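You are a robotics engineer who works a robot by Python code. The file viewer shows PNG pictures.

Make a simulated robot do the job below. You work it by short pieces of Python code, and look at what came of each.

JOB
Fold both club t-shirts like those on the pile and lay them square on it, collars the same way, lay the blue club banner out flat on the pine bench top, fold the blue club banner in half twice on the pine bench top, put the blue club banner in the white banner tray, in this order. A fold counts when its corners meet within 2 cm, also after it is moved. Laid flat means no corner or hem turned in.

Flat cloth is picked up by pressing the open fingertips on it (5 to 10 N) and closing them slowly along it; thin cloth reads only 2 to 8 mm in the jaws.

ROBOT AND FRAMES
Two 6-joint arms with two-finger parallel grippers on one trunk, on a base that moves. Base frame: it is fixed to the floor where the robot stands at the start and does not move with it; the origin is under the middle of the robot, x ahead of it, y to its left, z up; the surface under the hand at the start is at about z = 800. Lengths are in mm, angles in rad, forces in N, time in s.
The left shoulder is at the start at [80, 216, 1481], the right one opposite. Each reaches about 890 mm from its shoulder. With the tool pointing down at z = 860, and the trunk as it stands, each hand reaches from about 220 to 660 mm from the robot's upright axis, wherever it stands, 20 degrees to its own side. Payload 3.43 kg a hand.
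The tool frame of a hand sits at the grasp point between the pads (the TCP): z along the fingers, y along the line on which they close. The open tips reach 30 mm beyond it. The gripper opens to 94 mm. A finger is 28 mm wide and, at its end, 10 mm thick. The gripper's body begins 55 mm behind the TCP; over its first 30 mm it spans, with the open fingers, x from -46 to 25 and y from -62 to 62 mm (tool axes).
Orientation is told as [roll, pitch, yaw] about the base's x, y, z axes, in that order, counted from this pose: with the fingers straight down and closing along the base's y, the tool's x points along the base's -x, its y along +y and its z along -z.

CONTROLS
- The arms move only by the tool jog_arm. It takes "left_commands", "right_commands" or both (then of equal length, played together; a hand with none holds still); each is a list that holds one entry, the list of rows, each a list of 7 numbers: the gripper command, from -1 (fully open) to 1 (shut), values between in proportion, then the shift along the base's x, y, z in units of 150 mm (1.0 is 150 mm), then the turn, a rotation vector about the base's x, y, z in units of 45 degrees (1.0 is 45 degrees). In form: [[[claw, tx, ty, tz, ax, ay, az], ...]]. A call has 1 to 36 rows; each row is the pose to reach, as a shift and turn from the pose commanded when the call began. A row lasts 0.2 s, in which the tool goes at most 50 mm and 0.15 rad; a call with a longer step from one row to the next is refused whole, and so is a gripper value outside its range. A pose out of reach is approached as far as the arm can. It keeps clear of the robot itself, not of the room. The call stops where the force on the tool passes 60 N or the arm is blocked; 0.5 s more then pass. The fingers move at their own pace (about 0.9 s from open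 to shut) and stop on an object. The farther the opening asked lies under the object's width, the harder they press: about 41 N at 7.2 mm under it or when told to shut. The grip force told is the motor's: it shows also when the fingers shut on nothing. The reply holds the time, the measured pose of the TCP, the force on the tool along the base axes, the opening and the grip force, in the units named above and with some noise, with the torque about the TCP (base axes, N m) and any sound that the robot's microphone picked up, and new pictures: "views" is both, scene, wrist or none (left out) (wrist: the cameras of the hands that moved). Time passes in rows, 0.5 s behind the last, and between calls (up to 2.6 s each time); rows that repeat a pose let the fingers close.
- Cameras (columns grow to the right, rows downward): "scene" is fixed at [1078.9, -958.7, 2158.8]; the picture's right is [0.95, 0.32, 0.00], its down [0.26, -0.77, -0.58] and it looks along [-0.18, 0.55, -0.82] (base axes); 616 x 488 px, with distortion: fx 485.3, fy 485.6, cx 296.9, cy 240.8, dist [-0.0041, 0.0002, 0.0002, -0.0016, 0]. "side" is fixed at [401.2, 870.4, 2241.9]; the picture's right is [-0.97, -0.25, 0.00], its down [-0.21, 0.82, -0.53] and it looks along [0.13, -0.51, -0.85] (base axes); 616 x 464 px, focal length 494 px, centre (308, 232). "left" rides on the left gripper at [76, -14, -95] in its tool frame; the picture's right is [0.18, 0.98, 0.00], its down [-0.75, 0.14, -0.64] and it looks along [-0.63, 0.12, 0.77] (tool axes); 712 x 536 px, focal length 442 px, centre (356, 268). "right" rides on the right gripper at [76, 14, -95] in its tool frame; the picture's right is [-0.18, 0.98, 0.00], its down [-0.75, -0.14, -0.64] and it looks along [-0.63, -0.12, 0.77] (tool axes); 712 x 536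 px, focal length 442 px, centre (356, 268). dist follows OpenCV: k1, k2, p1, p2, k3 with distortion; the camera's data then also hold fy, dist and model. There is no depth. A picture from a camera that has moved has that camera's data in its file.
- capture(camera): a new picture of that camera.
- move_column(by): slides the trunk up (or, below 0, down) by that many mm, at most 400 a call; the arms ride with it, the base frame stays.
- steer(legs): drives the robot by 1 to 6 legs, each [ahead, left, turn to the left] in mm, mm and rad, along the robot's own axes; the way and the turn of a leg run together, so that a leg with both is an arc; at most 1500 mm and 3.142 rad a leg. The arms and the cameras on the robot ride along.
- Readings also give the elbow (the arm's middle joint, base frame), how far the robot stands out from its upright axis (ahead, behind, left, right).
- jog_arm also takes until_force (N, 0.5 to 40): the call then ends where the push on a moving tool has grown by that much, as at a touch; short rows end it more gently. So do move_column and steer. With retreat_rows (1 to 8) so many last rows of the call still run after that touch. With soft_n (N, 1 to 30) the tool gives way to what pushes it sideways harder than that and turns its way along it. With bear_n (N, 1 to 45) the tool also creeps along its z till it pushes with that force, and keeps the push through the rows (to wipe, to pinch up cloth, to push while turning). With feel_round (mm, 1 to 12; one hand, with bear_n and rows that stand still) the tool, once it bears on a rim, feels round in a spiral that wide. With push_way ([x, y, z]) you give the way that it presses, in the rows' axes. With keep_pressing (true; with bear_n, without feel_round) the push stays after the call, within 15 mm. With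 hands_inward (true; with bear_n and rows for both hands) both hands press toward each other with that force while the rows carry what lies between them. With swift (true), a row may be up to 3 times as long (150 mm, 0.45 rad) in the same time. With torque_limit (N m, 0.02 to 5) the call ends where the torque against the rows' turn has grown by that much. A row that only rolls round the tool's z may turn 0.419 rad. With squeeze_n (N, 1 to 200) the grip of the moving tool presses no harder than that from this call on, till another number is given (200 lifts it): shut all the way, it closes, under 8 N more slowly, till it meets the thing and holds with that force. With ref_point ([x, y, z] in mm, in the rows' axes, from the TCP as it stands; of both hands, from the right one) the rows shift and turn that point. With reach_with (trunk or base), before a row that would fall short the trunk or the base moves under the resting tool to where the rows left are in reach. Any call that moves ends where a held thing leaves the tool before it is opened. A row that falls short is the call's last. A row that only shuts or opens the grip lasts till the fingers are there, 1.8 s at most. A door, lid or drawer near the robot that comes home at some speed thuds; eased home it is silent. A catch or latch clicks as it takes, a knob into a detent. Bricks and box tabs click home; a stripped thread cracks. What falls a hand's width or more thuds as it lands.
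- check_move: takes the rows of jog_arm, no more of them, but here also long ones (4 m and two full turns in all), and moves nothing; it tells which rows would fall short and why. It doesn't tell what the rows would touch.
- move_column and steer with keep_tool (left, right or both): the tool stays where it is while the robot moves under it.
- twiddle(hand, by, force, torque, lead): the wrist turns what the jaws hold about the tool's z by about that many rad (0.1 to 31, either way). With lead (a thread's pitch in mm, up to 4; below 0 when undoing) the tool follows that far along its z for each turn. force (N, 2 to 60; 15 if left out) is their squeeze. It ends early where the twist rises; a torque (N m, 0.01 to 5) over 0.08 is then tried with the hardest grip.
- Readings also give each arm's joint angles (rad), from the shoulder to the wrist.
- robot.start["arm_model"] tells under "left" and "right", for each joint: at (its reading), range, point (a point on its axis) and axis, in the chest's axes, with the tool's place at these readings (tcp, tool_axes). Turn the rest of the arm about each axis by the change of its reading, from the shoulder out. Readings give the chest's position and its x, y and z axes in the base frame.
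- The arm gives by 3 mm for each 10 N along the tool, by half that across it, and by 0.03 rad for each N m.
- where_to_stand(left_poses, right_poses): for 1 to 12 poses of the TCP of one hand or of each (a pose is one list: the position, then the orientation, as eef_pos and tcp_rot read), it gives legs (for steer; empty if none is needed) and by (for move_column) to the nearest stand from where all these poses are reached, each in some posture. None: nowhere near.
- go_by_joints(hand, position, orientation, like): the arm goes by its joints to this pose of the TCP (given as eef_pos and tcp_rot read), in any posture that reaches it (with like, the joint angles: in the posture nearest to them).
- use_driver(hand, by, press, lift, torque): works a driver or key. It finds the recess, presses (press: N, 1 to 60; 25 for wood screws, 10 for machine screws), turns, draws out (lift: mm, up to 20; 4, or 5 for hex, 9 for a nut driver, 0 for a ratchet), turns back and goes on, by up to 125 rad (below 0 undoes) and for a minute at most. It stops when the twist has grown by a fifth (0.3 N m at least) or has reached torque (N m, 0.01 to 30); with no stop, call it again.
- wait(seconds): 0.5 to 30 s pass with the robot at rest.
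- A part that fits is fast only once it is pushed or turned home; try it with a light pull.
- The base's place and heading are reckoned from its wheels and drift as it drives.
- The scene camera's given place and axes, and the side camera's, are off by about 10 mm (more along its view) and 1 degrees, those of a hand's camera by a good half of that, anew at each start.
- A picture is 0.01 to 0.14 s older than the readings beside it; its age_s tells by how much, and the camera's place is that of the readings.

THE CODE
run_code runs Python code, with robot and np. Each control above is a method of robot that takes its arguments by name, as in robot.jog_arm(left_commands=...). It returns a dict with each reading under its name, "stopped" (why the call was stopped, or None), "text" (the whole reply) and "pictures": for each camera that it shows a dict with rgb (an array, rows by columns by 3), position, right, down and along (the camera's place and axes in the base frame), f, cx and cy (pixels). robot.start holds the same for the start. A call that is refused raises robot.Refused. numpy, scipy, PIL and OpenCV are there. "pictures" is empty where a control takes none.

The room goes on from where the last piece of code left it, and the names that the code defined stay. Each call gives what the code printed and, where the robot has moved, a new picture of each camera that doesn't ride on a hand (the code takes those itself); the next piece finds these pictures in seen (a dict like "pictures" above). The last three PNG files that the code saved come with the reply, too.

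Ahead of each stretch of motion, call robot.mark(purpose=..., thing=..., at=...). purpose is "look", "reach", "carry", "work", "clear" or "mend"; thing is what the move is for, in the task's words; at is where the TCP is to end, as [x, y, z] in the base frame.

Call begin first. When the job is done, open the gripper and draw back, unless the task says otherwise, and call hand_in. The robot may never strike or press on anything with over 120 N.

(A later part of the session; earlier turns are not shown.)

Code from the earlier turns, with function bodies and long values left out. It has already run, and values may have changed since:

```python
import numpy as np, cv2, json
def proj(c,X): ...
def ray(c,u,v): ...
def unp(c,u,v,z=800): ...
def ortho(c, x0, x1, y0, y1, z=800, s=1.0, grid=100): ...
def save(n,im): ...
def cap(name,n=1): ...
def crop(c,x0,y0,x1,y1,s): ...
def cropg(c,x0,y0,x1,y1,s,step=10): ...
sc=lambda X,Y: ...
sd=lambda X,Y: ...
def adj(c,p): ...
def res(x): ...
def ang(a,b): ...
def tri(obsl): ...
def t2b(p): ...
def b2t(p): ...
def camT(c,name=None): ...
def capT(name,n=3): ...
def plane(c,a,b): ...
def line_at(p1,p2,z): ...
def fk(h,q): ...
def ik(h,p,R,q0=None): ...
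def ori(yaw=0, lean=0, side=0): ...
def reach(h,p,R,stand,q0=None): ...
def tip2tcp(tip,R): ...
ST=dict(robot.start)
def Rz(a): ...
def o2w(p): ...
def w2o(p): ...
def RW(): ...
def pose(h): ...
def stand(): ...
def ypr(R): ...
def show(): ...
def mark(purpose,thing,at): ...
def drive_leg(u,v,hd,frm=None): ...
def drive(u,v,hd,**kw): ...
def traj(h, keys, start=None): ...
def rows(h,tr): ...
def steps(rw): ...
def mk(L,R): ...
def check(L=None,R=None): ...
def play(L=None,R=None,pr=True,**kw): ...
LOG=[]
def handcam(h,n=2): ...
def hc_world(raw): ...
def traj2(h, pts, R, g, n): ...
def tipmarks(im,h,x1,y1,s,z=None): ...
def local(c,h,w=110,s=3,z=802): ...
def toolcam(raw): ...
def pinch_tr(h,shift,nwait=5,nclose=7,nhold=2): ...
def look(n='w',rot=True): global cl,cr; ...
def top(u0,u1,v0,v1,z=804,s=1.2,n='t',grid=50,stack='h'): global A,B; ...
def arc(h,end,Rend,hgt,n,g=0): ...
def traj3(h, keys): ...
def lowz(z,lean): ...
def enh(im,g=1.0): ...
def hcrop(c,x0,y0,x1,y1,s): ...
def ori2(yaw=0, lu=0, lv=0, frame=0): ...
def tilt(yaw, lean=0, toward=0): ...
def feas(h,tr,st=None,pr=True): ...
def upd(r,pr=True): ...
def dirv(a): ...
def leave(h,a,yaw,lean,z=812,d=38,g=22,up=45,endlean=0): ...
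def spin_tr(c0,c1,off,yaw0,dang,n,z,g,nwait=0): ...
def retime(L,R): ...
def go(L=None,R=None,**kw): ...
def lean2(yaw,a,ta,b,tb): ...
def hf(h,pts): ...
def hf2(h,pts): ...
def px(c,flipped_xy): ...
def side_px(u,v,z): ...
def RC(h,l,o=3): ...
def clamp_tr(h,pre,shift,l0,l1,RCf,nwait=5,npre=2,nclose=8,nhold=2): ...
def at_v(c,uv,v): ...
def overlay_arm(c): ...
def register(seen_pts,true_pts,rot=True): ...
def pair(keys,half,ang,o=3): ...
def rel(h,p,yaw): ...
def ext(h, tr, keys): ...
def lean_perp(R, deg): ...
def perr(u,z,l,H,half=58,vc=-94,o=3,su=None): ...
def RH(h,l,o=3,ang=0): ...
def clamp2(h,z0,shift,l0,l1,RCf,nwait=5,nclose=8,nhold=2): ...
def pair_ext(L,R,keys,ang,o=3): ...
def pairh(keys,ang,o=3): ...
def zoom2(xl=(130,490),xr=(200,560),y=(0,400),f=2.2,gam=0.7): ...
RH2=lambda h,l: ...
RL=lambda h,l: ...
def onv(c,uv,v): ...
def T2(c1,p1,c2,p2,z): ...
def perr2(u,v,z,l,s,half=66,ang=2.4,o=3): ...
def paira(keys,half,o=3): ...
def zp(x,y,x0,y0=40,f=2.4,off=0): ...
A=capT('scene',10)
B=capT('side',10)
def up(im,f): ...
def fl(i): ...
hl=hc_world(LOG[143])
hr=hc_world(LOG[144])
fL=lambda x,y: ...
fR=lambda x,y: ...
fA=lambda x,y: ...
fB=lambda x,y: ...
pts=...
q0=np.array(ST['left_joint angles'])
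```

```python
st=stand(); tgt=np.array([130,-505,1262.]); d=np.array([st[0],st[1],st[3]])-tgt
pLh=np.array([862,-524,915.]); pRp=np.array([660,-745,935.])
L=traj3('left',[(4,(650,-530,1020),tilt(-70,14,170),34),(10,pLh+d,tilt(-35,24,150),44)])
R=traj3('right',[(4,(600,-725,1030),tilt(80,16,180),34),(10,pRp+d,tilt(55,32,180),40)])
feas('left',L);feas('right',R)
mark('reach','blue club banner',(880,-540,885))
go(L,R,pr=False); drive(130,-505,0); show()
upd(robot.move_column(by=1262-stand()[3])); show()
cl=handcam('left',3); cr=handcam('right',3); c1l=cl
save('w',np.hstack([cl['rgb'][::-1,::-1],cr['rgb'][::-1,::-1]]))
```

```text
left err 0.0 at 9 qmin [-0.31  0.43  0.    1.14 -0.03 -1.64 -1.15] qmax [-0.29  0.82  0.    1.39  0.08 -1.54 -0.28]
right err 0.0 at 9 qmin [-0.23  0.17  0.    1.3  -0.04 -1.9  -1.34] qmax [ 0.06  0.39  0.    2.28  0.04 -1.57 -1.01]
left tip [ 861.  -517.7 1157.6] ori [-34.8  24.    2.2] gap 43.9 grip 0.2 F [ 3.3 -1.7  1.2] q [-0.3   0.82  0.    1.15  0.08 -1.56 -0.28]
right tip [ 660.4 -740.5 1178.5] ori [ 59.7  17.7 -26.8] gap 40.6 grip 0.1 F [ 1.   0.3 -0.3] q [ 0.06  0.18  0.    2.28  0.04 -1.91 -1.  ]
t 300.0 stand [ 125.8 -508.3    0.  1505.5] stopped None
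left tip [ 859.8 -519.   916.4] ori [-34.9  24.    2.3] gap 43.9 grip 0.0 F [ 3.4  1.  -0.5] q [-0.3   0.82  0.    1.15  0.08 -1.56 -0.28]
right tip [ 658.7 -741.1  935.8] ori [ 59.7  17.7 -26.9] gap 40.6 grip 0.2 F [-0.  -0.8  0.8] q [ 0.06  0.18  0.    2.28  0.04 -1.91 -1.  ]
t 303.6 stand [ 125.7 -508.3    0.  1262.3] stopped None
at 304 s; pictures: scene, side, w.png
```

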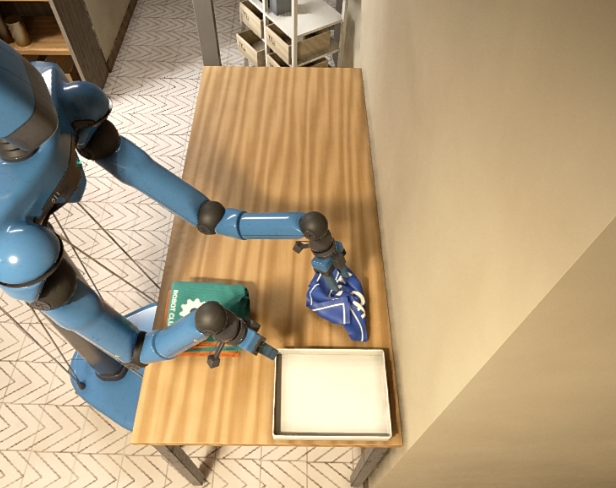

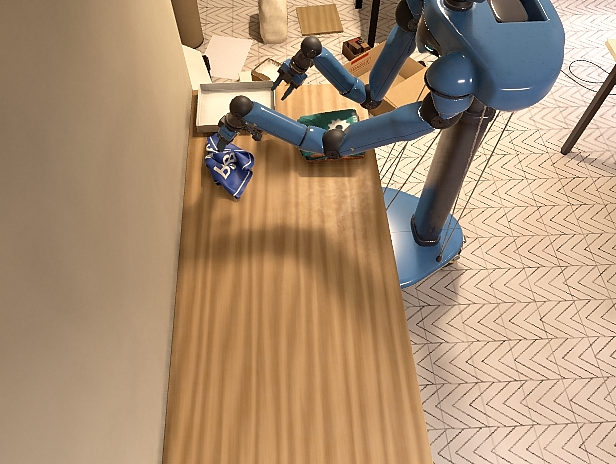

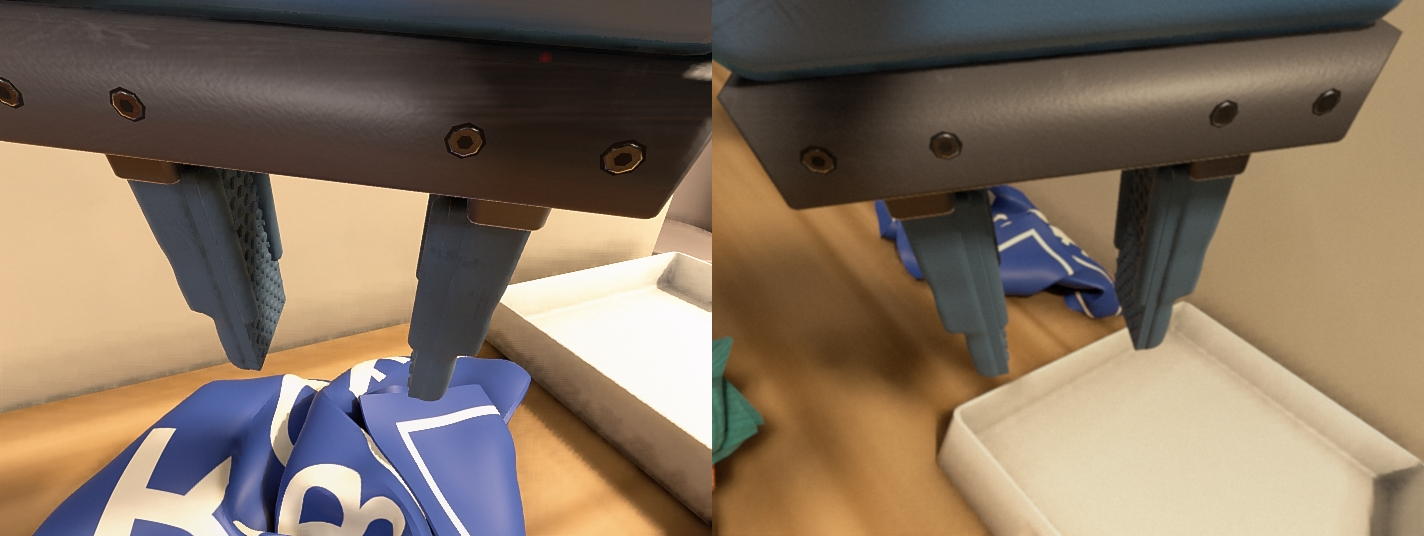

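```python
cl=handcam('left',5); cr=handcam('right',5)
save('z',np.hstack([up(np.ascontiguousarray(cl['rgb'][::-1,::-1][336:536,270:540]),4),up(np.ascontiguousarray(cr['rgb'][::-1,::-1][170:330,270:420]),5)]))
F=lambda x,y:(711-x,535-y)
print(tri([(cl,F(398,425)),(cr,F(1034-712,230))]))
print(tri([(cl,F(496,410)),(cr,F(1072-712,275))]))
for P in ((877,-551,854),(878,-611,841),(890,-532,865)): print(P, (np.array([711,535])-proj(cl,P)).round(1),(np.array([711,535])-proj(cr,P)).round(1))
```

```text
(array([ 877.3226358 , -554.31118984,  853.16907203]), [3.7, 1.5])
(array([ 879.15168662, -614.35896918,  837.74429339]), [2.1, 1.1])
(877, -551, 854) [392.2 422.6] [318.5 228.4]
(878, -611, 841) [493.5 406.3] [357.1 271. ]
(890, -532, 865) [341.  395.4] [317.9 209.5]
at 304 s; pictures: z.png
```

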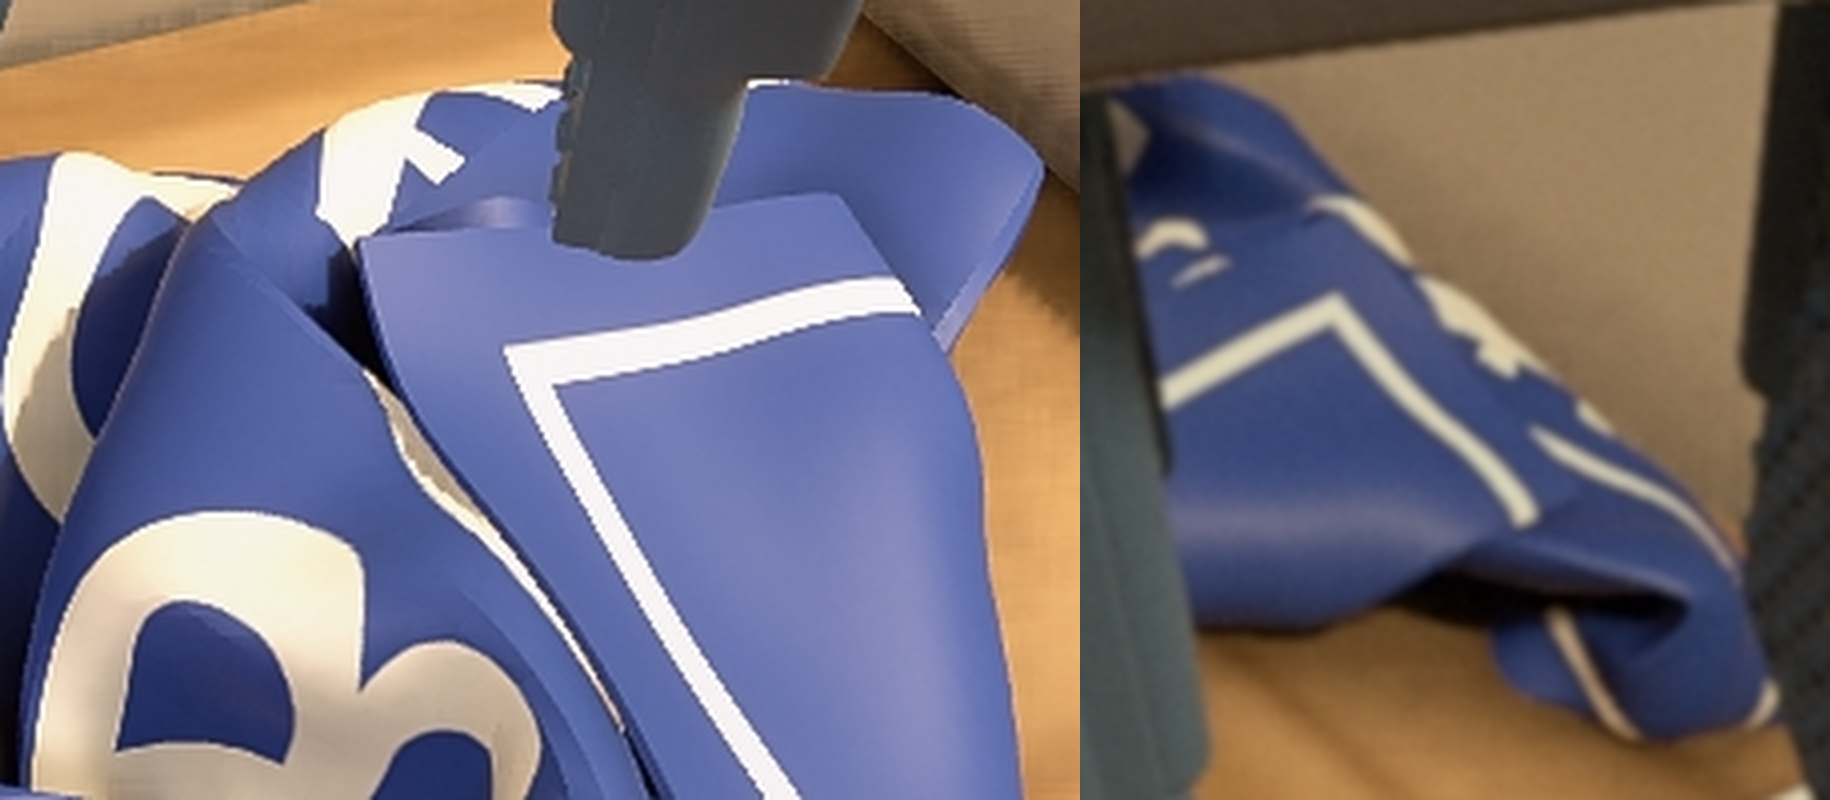

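```python
fz=lambda x,y:F(270+(x-1.5)/4,336+(y-1.5)/4); fz2=lambda x,y:F(270+(x-1080-2)/5,170+(y-2)/5)
sc=tri([(cl,fz(504,346)),(cr,fz2(1337,291))]); print('stripe outer corner',sc)
print('stripe outer corner, fixed',tri([(A,fA(417,461)),(B,fB(1047,297))]))
d=ray(cl,*fz(358,240))
for t in np.arange(150,200,5):
    X=cl['position']+d*t; print(t,X.round(),np.linalg.norm(X-sc[0]).round(1),'R',((np.array([711,535])-proj(cr,X)-[270,170])*5+[1080,0]).round(),'A',((proj(A,X)-[292,245])*8+3.5).round(),'B',((proj(B,X)-[190,120])*10+[724,4]).round(),'hr',((np.array([711,535])-proj(hr,X)-[460,300])*4.2).round(),'hl',((np.array([711,535])-proj(hl,X)-[0,350])*4.5).round())
save('t',np.hstack([ortho(cl,800,960,-630,-470,z=852,s=5,grid=20),ortho(A,800,960,-630,-470,z=852,s=5,grid=20)]))
```

```text
stripe outer corner (array([ 877.04974671, -552.75023853,  855.07024536]), [2.6, 1.1])
stripe outer corner, fixed (array([ 878.59528874, -547.83897871,  853.57503266]), [0.3, 0.2])
150 [ 854. -522.  898.] 57.4 R [1217.   23.] A [356. 343.] B [1093.  264.] hr [657. 421.] hl [234. 468.]
155 [ 857. -524.  895.] 52.7 R [1230.   44.] A [364. 352.] B [1085.  268.] hr [659. 432.] hl [242. 467.]
160 [ 861. -526.  891.] 48.0 R [1242.   64.] A [373. 360.] B [1077.  271.] hr [661. 444.] hl [249. 465.]
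165 [ 864. -527.  888.] 43.5 R [1254.   84.] A [381. 369.] B [1069.  274.] hr [663. 456.] hl [257. 464.]
170 [ 867. -529.  885.] 39.0 R [1266.  104.] A [389. 377.] B [1062.  277.] hr [665. 468.] hl [264. 462.]
175 [ 871. -531.  881.] 34.7 R [1278.  123.] A [398. 386.] B [1054.  280.] hr [667. 479.] hl [271. 461.]
180 [ 874. -533.  878.] 30.7 R [1289.  142.] A [406. 394.] B [1046.  283.] hr [669. 491.] hl [278. 459.]
185 [ 877. -534.  875.] 26.9 R [1301.  161.] A [414. 402.] B [1039.  286.] hr [671. 502.] hl [285. 458.]
190 [ 881. -536.  871.] 23.6 R [1312.  180.] A [423. 411.] B [1031.  289.] hr [673. 513.] hl [291. 456.]
195 [ 884. -538.  868.] 21.0 R [1323.  198.] A [431. 419.] B [1023.  292.] hr [675. 524.] hl [298. 455.]
at 304 s; pictures: t.png
```

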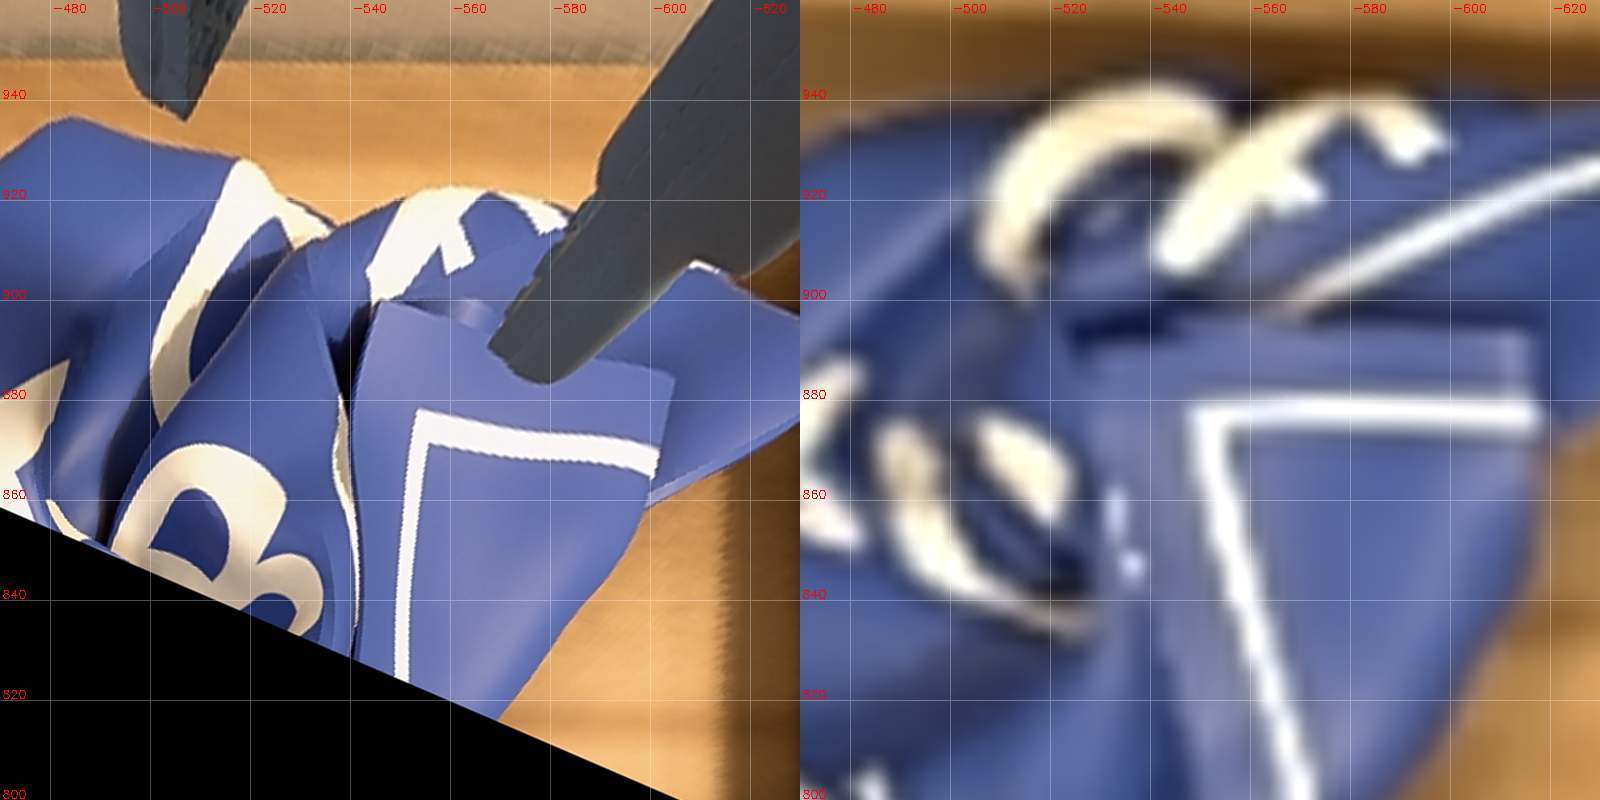

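```python
Rg=tilt(-55,19,160); c=np.array([884,-548.5,844.])
L=traj3('left',[(4,c+[-4,3,38],Rg,35),(8,c,Rg,35)])
feas('left',L)
go(L,None); cl=handcam('left',3); cr=handcam('right',3)
def zb(n='z'): save(n,np.hstack([up(np.ascontiguousarray(cl['rgb'][::-1,::-1][230:536,170:540]),2.8)[:850],up(np.ascontiguousarray(cr['rgb'][::-1,::-1][160:330,260:420]),5)]))
zb()
```

```text
left err 0.0 at 2 qmin [-0.36  0.87  0.    0.48 -0.   -1.51 -0.6 ] qmax [-0.32  1.05  0.    1.04  0.06 -1.2  -0.36]
left tip [ 883.8 -548.3  843.2] ori [-56.8  15.3  11.1] gap 33.7 grip 0.0 F [2.6 0.8 0.9] q [-0.36  1.04  0.    0.5  -0.   -1.22 -0.6 ]
right tip [ 658.7 -741.3  935.6] ori [ 59.7  17.7 -26.9] gap 40.6 grip 0.1 F [ 0.4 -0.6  0.8] q [ 0.06  0.18  0.    2.28  0.04 -1.91 -1.  ]
t 305.8 stand [ 125.7 -508.3    0.  1262.3] stopped None
at 306 s; pictures: scene, side, z.png
```

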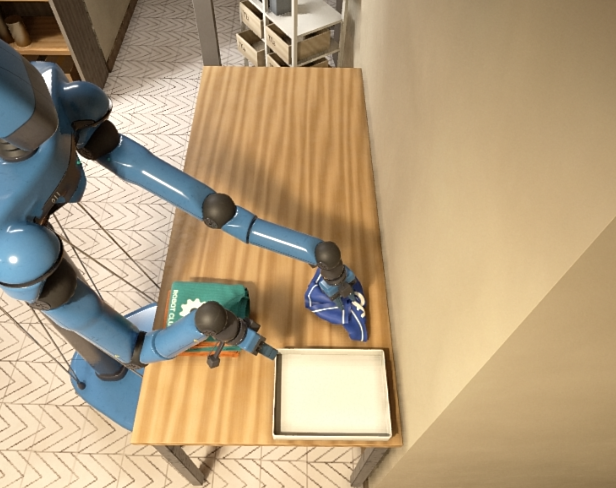

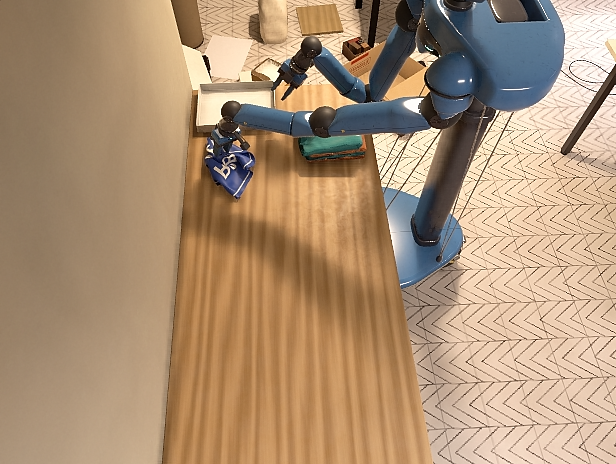

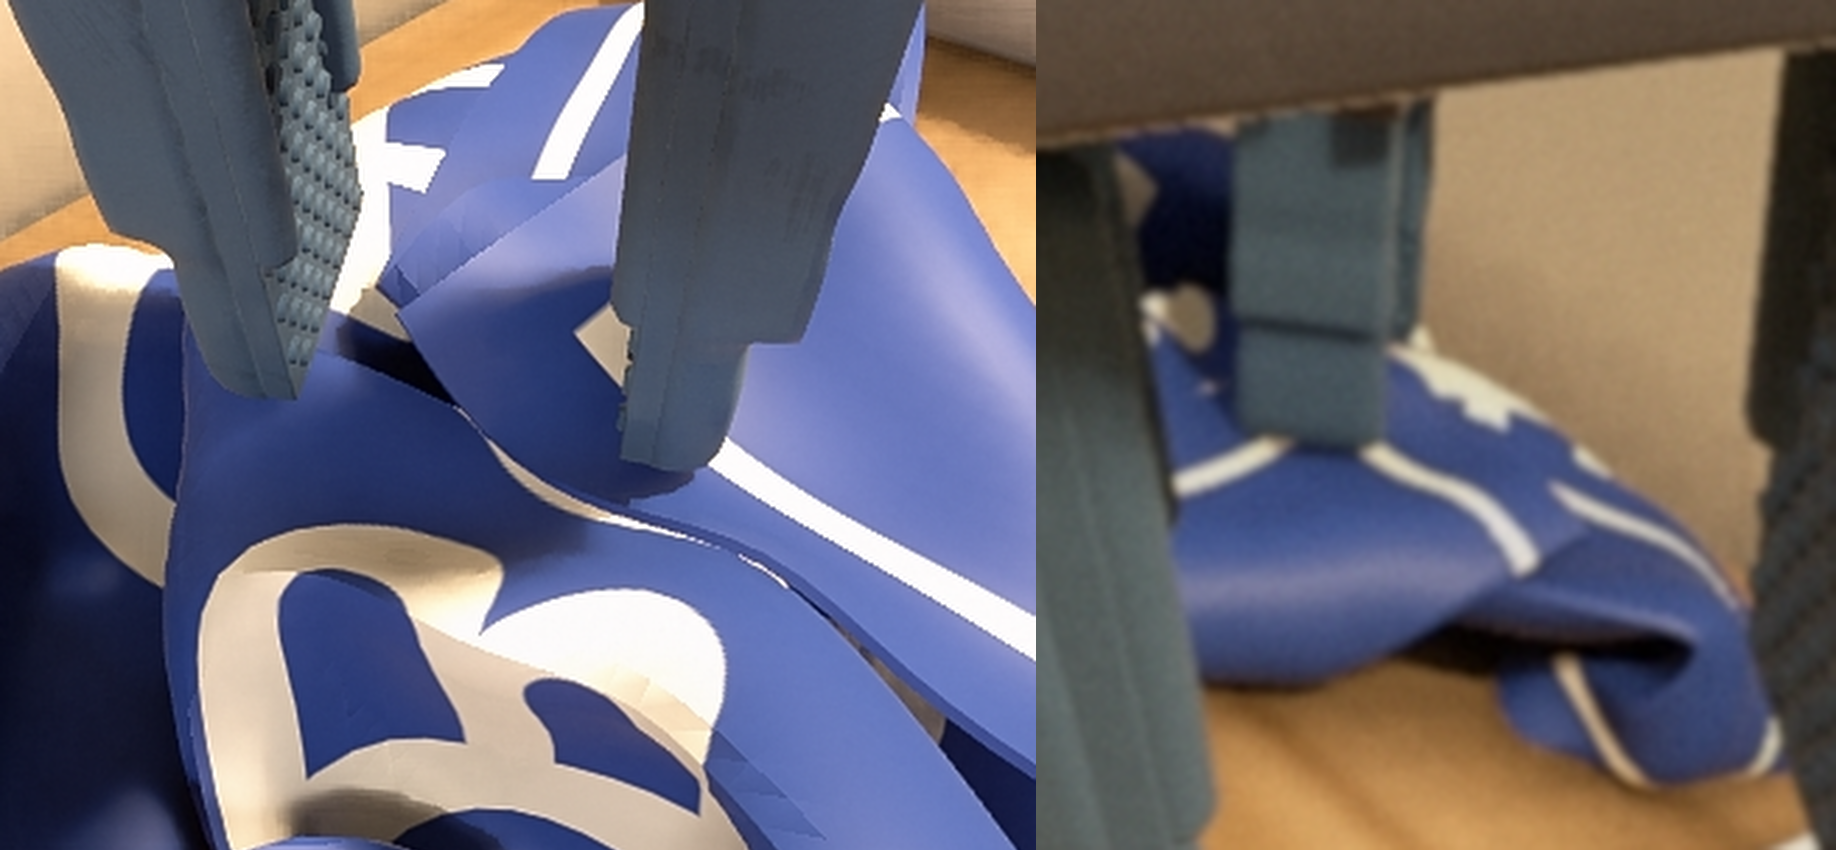

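```python
p,_=pose('left'); e=dirv(35); sdw=dirv(-55)
L=traj3('left',[(5,p-e*10+sdw*2+[0,0,0.5],Rg,12),(6,p-e*14+sdw*2+[0,0,0.5],Rg,0),(8,p-e*14+sdw*2+[0,0,0.5],Rg,0),(11,p-e*20+[0,0,38],Rg,0)])
go(L,None); cl=handcam('left',3); cr=handcam('right',3); zb()
```

```text
left tip [ 867.7 -559.2  881.5] ori [-56.4  15.5  11.4] gap 2.0 grip 5.8 F [ 2.5  0.1 -1. ] q [-0.39  0.95  0.    0.8  -0.02 -1.42 -0.57]
right tip [ 658.7 -741.3  935.4] ori [ 59.7  17.7 -26.9] gap 40.6 grip 0.2 F [ 0.5 -0.9  0.7] q [ 0.06  0.18  0.    2.28  0.04 -1.91 -1.  ]
t 309.1 stand [ 125.7 -508.3    0.  1262.3] stopped None
at 309 s; pictures: scene, side, z.png
```

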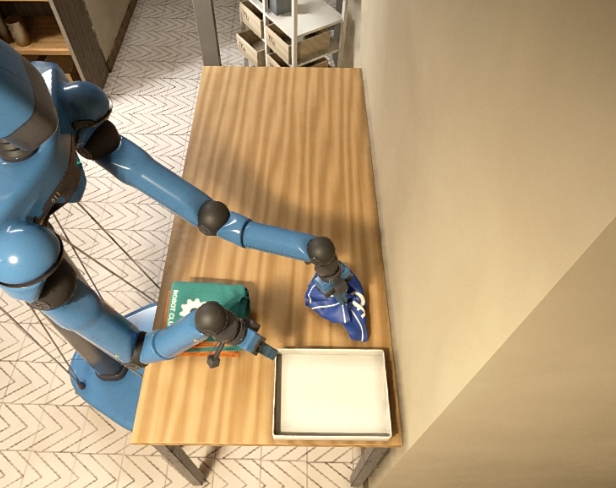

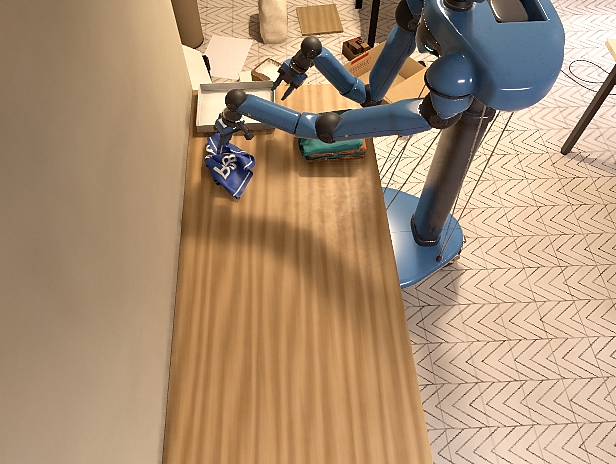

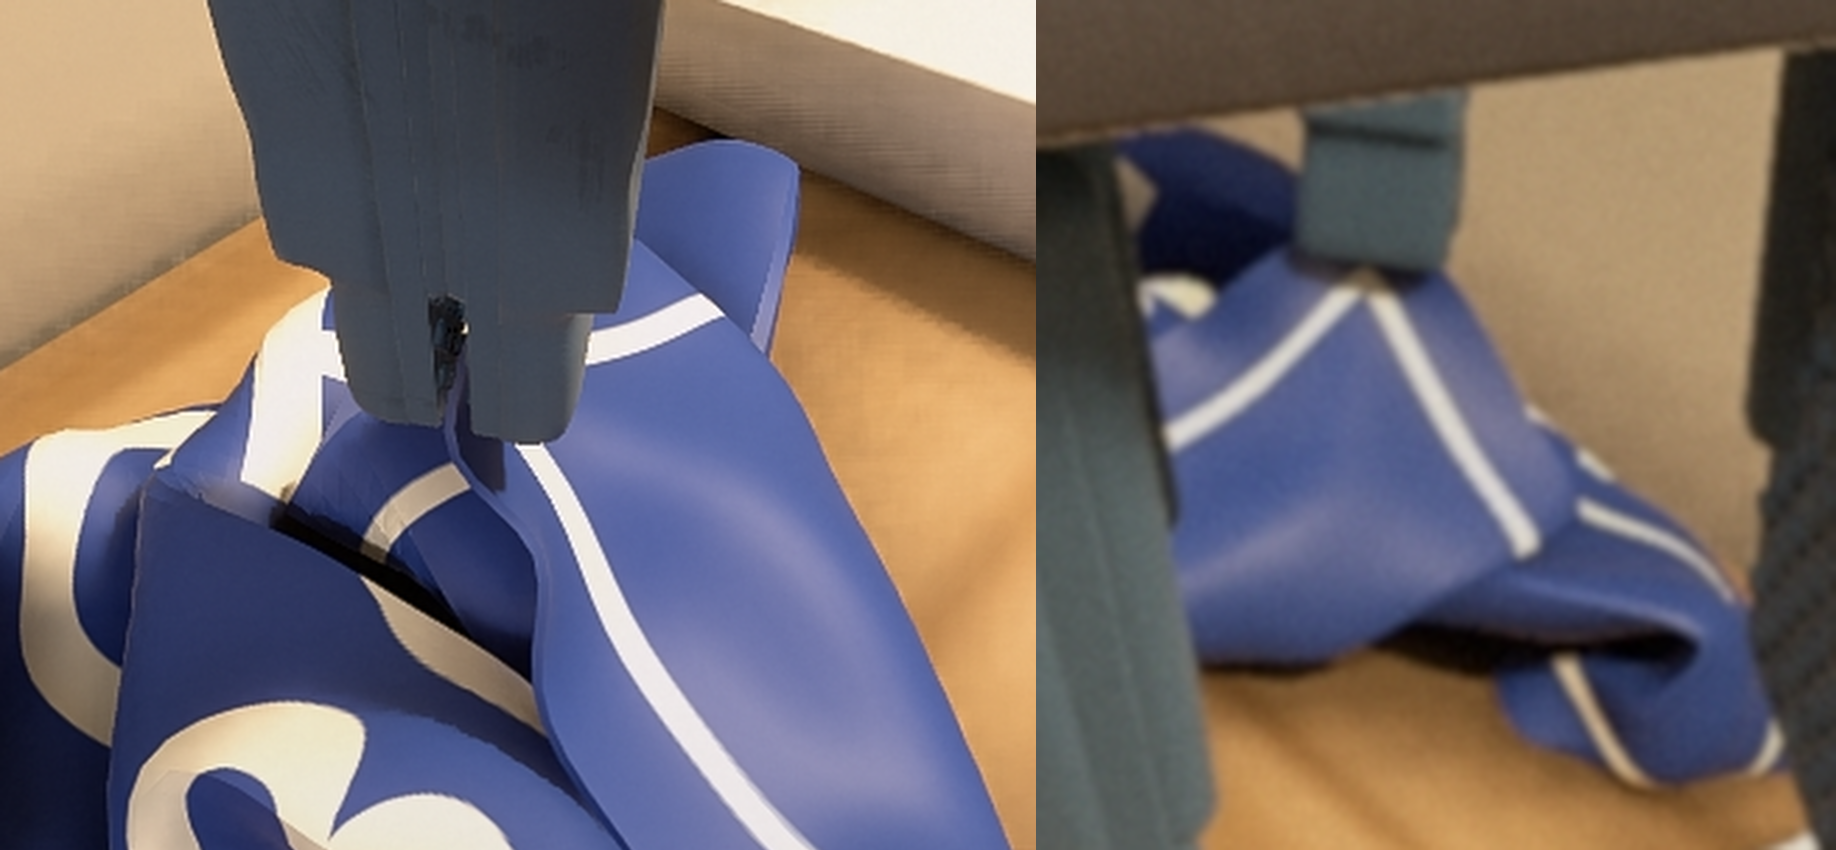

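```python
st=stand()
for top_p,l in (((760,-420,1240),70),((780,-420,1240),62),((790,-400,1250),60),((740,-400,1240),80)):
    L=traj3('left',[(4,(850,-535,975),tilt(-40,28,160),0),(9,(815,-485,1100),tilt(5,44,165),0),(19,top_p,tilt(85,l,170),0)])
    print(top_p,l); feas('left',L)
    L2,_=retime(L,None); print(len(L2),robot.check_move(**mk(L2,None))['text'][:200])
```

```text
(760, -420, 1240) 70
left err 0.0 at 0 qmin [-0.38  0.71  0.    0.95 -0.08 -1.83 -0.51] qmax [-0.23  0.91  0.    2.28  0.06 -1.49  1.67]
20 every row is in reach
(780, -420, 1240) 62
left err 0.0 at 0 qmin [-0.38  0.75  0.    0.95 -0.06 -1.9  -0.51] qmax [-0.23  0.91  0.    2.15  0.03 -1.49  1.67]
20 every row is in reach
(790, -400, 1250) 60
left err 0.0 at 0 qmin [-0.38  0.75  0.    0.95 -0.04 -1.93 -0.51] qmax [-0.19  0.91  0.    2.1   0.04 -1.49  1.66]
20 every row is in reach
(740, -400, 1240) 80
left err 0.0 at 18 qmin [-0.38  0.56  0.    0.95 -0.04 -1.8  -0.51] qmax [-0.19  0.91  0.    2.41  0.12 -1.49  1.67]
20 every row is in reach
at 309 s; pictures: scene, side
```

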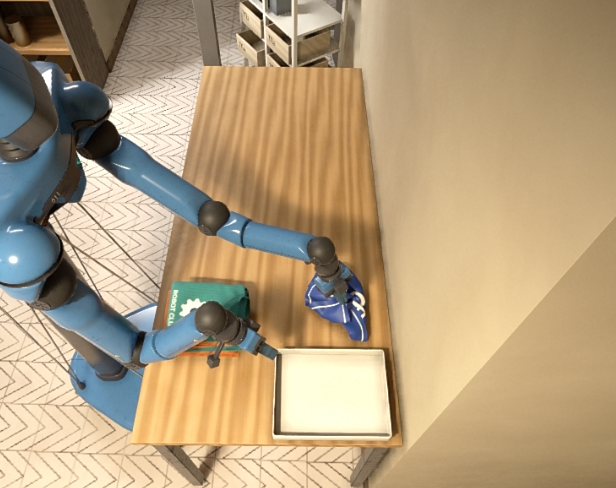

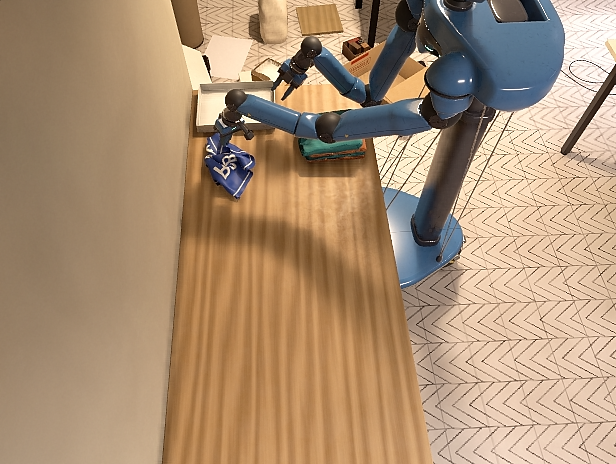

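```python
L=traj3('left',[(4,(850,-535,975),tilt(-40,28,160),0),(10,(815,-485,1100),tilt(5,44,165),0),(21,(775,-410,1245),tilt(85,64,170),0)])
mark('carry','blue club banner',(750,100,1480))
go(L,None); cl=handcam('left',2); cr=handcam('right',2)
A=capT('scene',3);B=capT('side',3)
save('z',np.hstack([up(A['rgb'][130:380,230:400],3.6),up(B['rgb'][20:220,170:310],4.5)]))
save('w',np.hstack([cl['rgb'][::-1,::-1],cr['rgb'][::-1,::-1]]))
```

```text
left tip [ 774.7 -409.4 1245.6] ori [ 82.5  -4.4 -63.9] gap 2.0 grip 4.8 F [ 0.6  0.3 -1.2] q [-0.22  0.81  0.    2.19 -0.05 -1.88  1.66]
right tip [ 658.7 -741.3  935.5] ori [ 59.7  17.7 -26.9] gap 40.6 grip 0.0 F [-0.1 -0.8  0.9] q [ 0.06  0.18  0.    2.28  0.04 -1.91 -1.  ]
t 314.0 stand [ 125.7 -508.3    0.  1262.3] stopped None
at 314 s; pictures: scene, side, z.png, w.png
```

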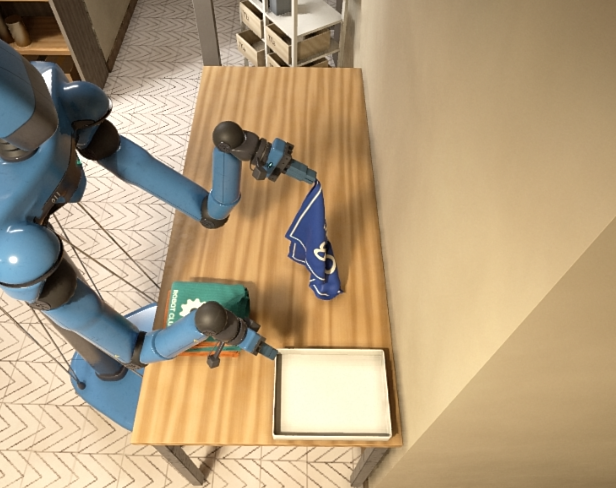

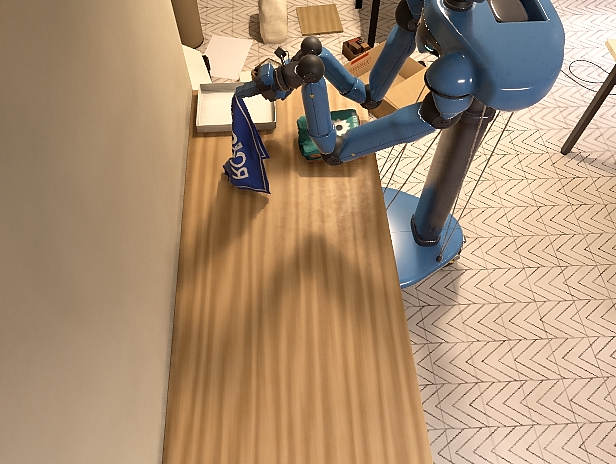

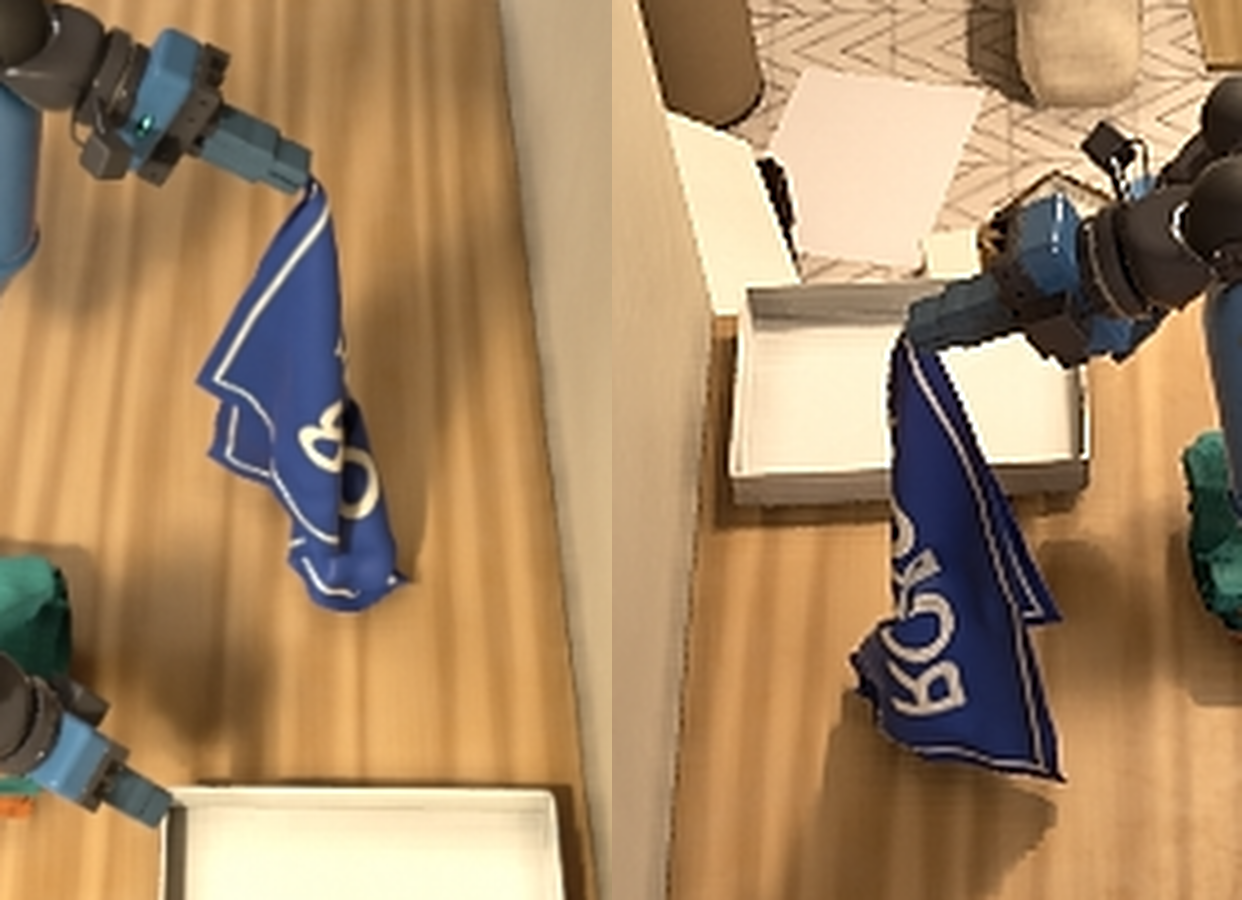

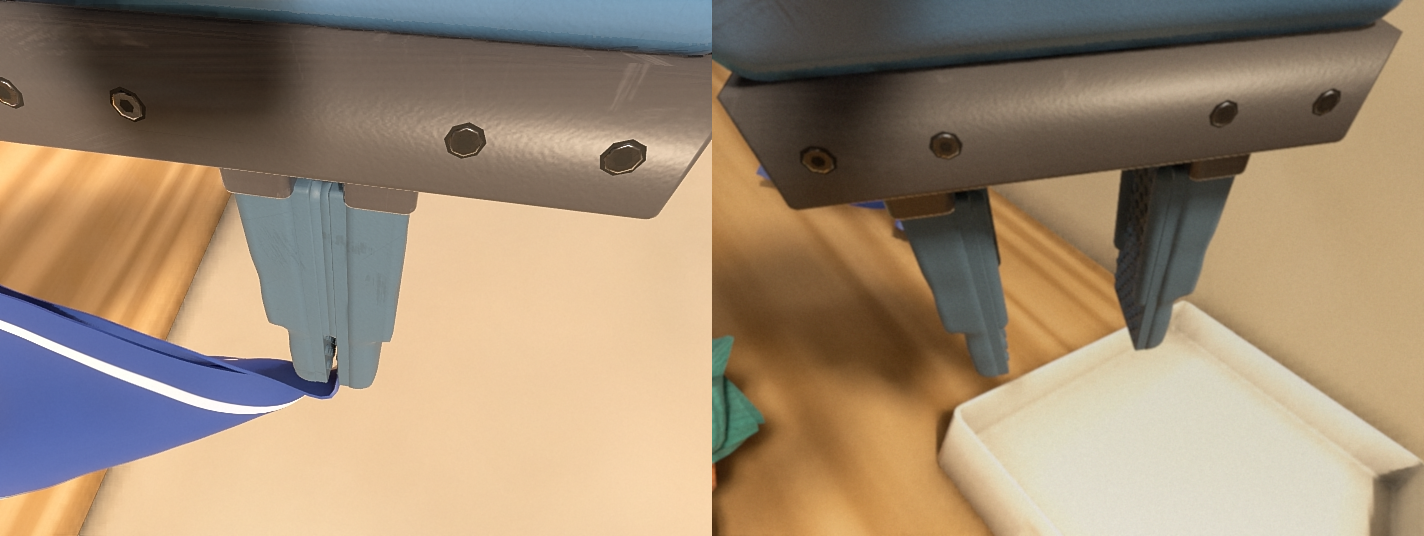

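```python
A=capT('scene',8);B=capT('side',8)
gA=lambda x,y:(230+(x-1.3)/3.6,130+(y-1.3)/3.6); gB=lambda x,y:(170+(x-612-1.75)/4.5,20+(y-1.75)/4.5)
C1=pose('left')[0]
for n,a,b in(('C4',(197,382),(1060,620)),('C2',(208,457),(1065,782)),('tail',(412,584),(851,657)),('grip',(310,180),(908,333))):
    X,e=tri([(A,gA(*a)),(B,gB(*b))]); print(n,X.round(),e,np.linalg.norm(X-C1).round())
save('z',np.hstack([up(A['rgb'][170:310,275:360],6.4),up(B['rgb'][88:200,212:282],8)]))
cl=handcam('left',3); save('w',up(np.ascontiguousarray(cl['rgb'][::-1,::-1][280:460,150:420]),5))
```

```text
C4 [ 699. -392.  976.] [0.4, 0.3] 280.0
C2 [ 706. -361.  816.] [0.3, 0.3] 438.0
tail [ 883. -496.  823.] [1.0, 0.9] 445.0
grip [ 781. -408. 1244.] [0.2, 0.1] 7.0
at 317 s; pictures: z.png, w.png
```

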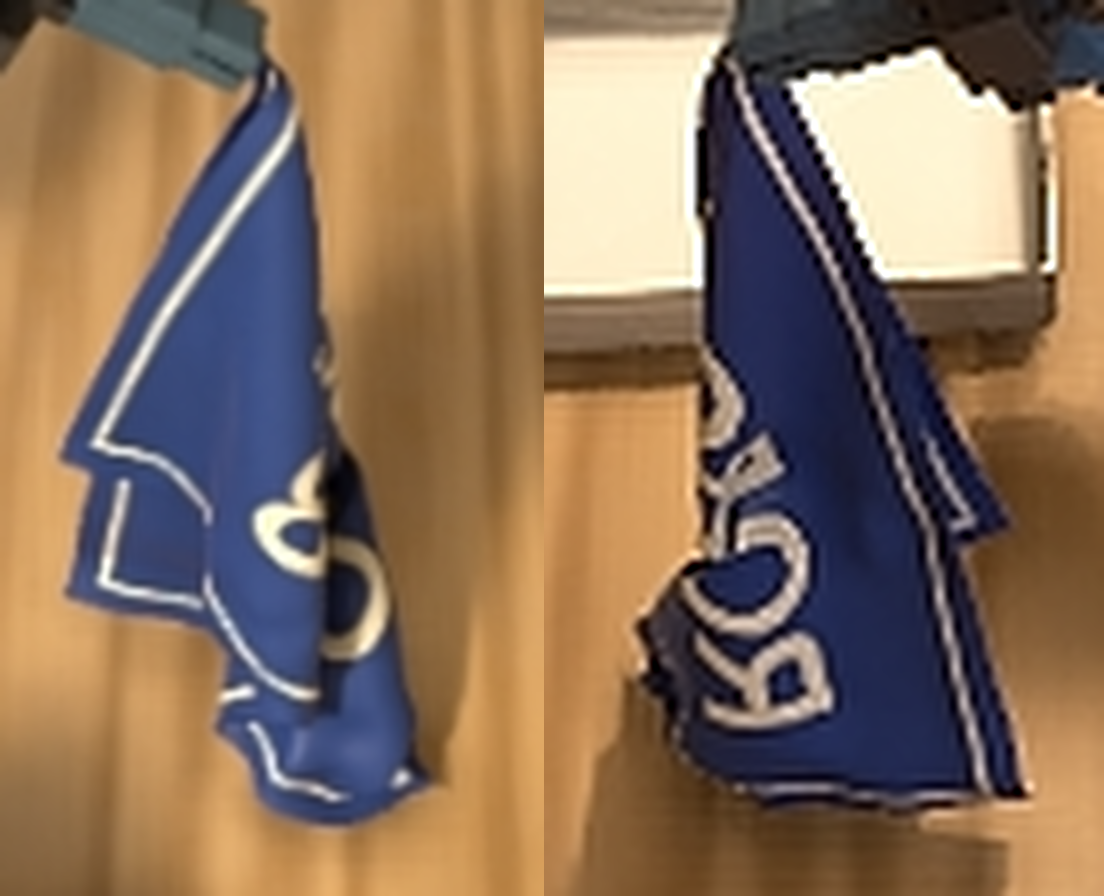

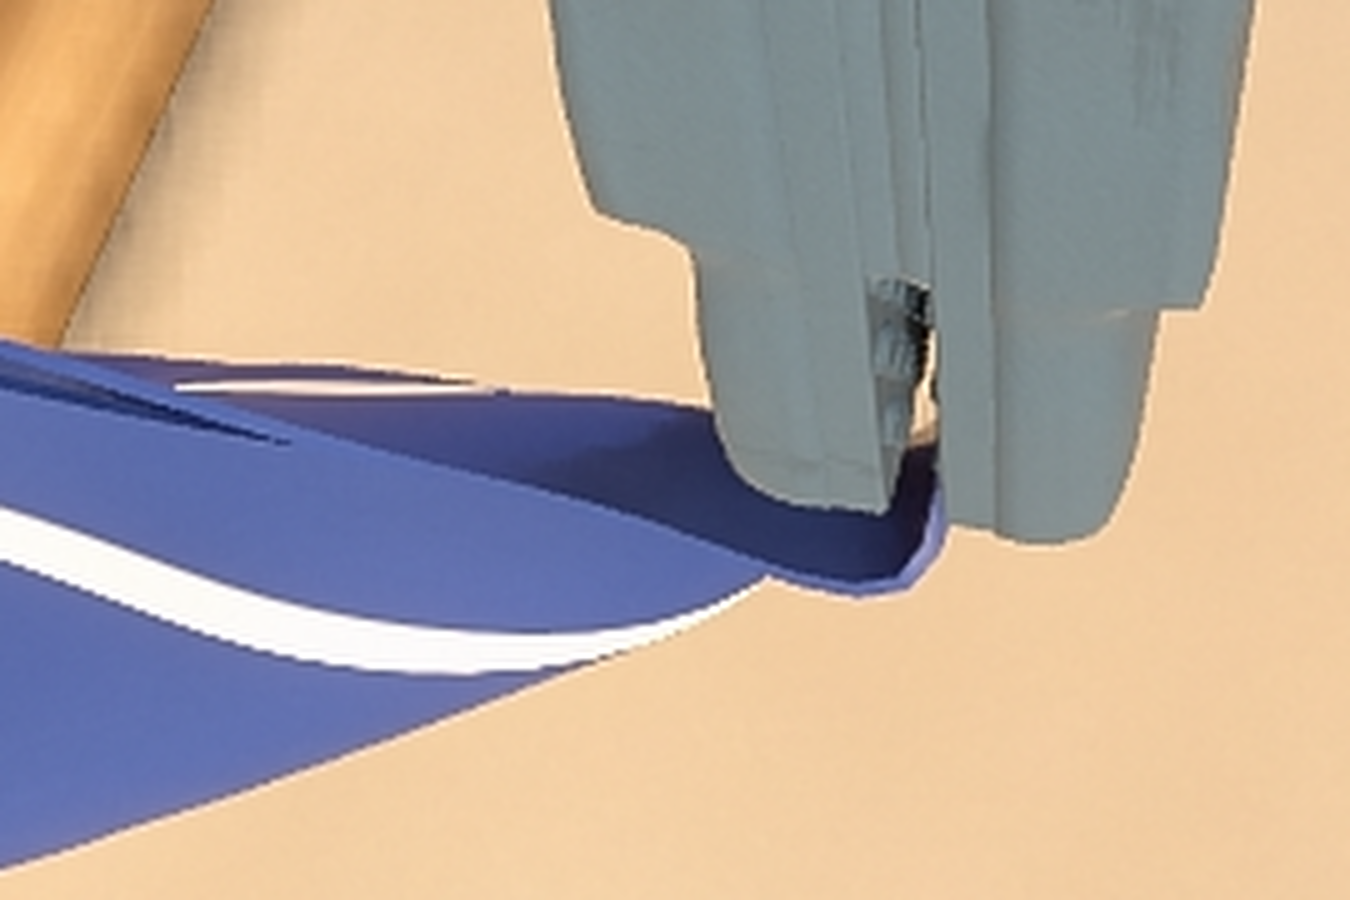

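```python
mark('carry','blue club banner',(775,40,1375))
upd(robot.move_column(by=125)); drive(122,-60,0); show()
cl=handcam('left',2); cr=handcam('right',2)
A=capT('scene',6);B=capT('side',6)
save('w',np.hstack([cl['rgb'][::-1,::-1],cr['rgb'][::-1,::-1]]))
```

```text
left tip [ 766.9   51.4 1369.8] ori [ 82.9  -4.3 -63.9] gap 2.0 grip 5.2 F [ 2.6  1.1 -0.7] q [-0.22  0.81  0.    2.19 -0.05 -1.88  1.66]
right tip [ 653.5 -280.5 1059.8] ori [ 60.1  17.8 -26.8] gap 40.6 grip 0.1 F [-0.6 -0.6  1.5] q [ 0.06  0.18  0.    2.28  0.04 -1.91 -1.  ]
t 321.8 stand [ 123.3  -49.9    0.2 1386.8] stopped None
at 322 s; pictures: scene, side, w.png
```

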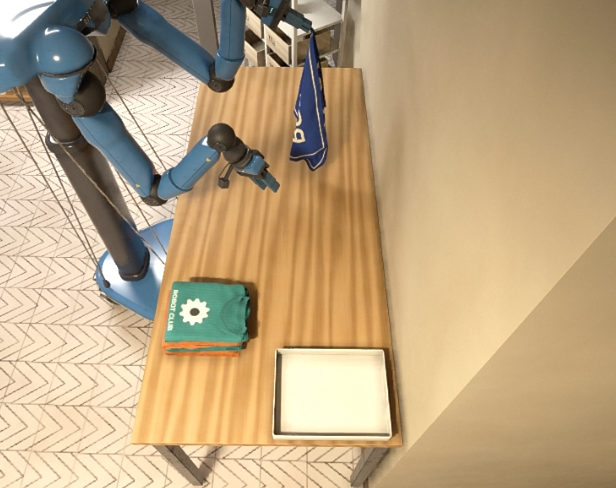

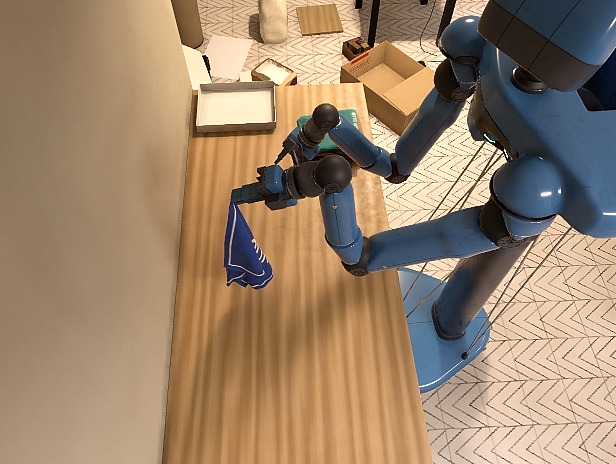

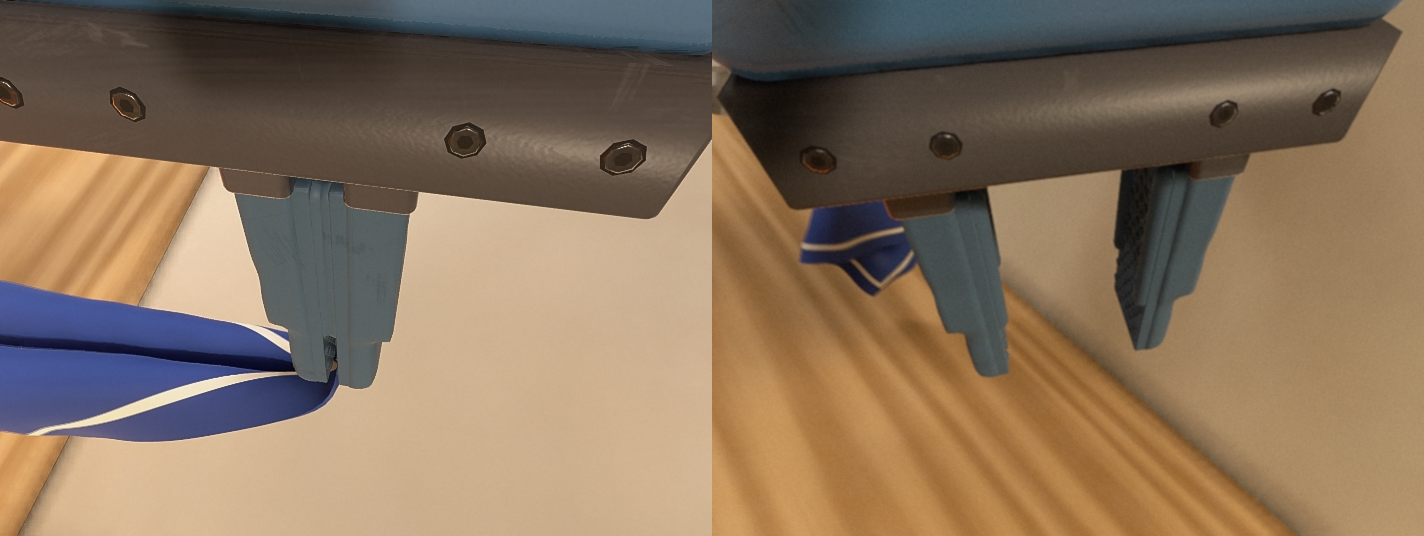

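```python
A=capT('scene',6);B=capT('side',6)
save('z',np.hstack([up(A['rgb'][20:180,275:345],6),up(B['rgb'][190:296,210:285],9.06)[:960]]))
A2=capT('scene',1);B2=capT('side',1)
print(np.abs(A2['rgb'][20:180,275:345].astype(int)-A['rgb'][20:180,275:345]).mean(),np.abs(B2['rgb'][190:296,210:285].astype(int)-B['rgb'][190:296,210:285]).mean())
cr=handcam('right',2); save('w',up(np.ascontiguousarray(cr['rgb'][::-1,::-1][180:330,60:240]),5))
```

```text
8.546369047619047 13.101719077568134
at 325 s; pictures: z.png, w.png
```

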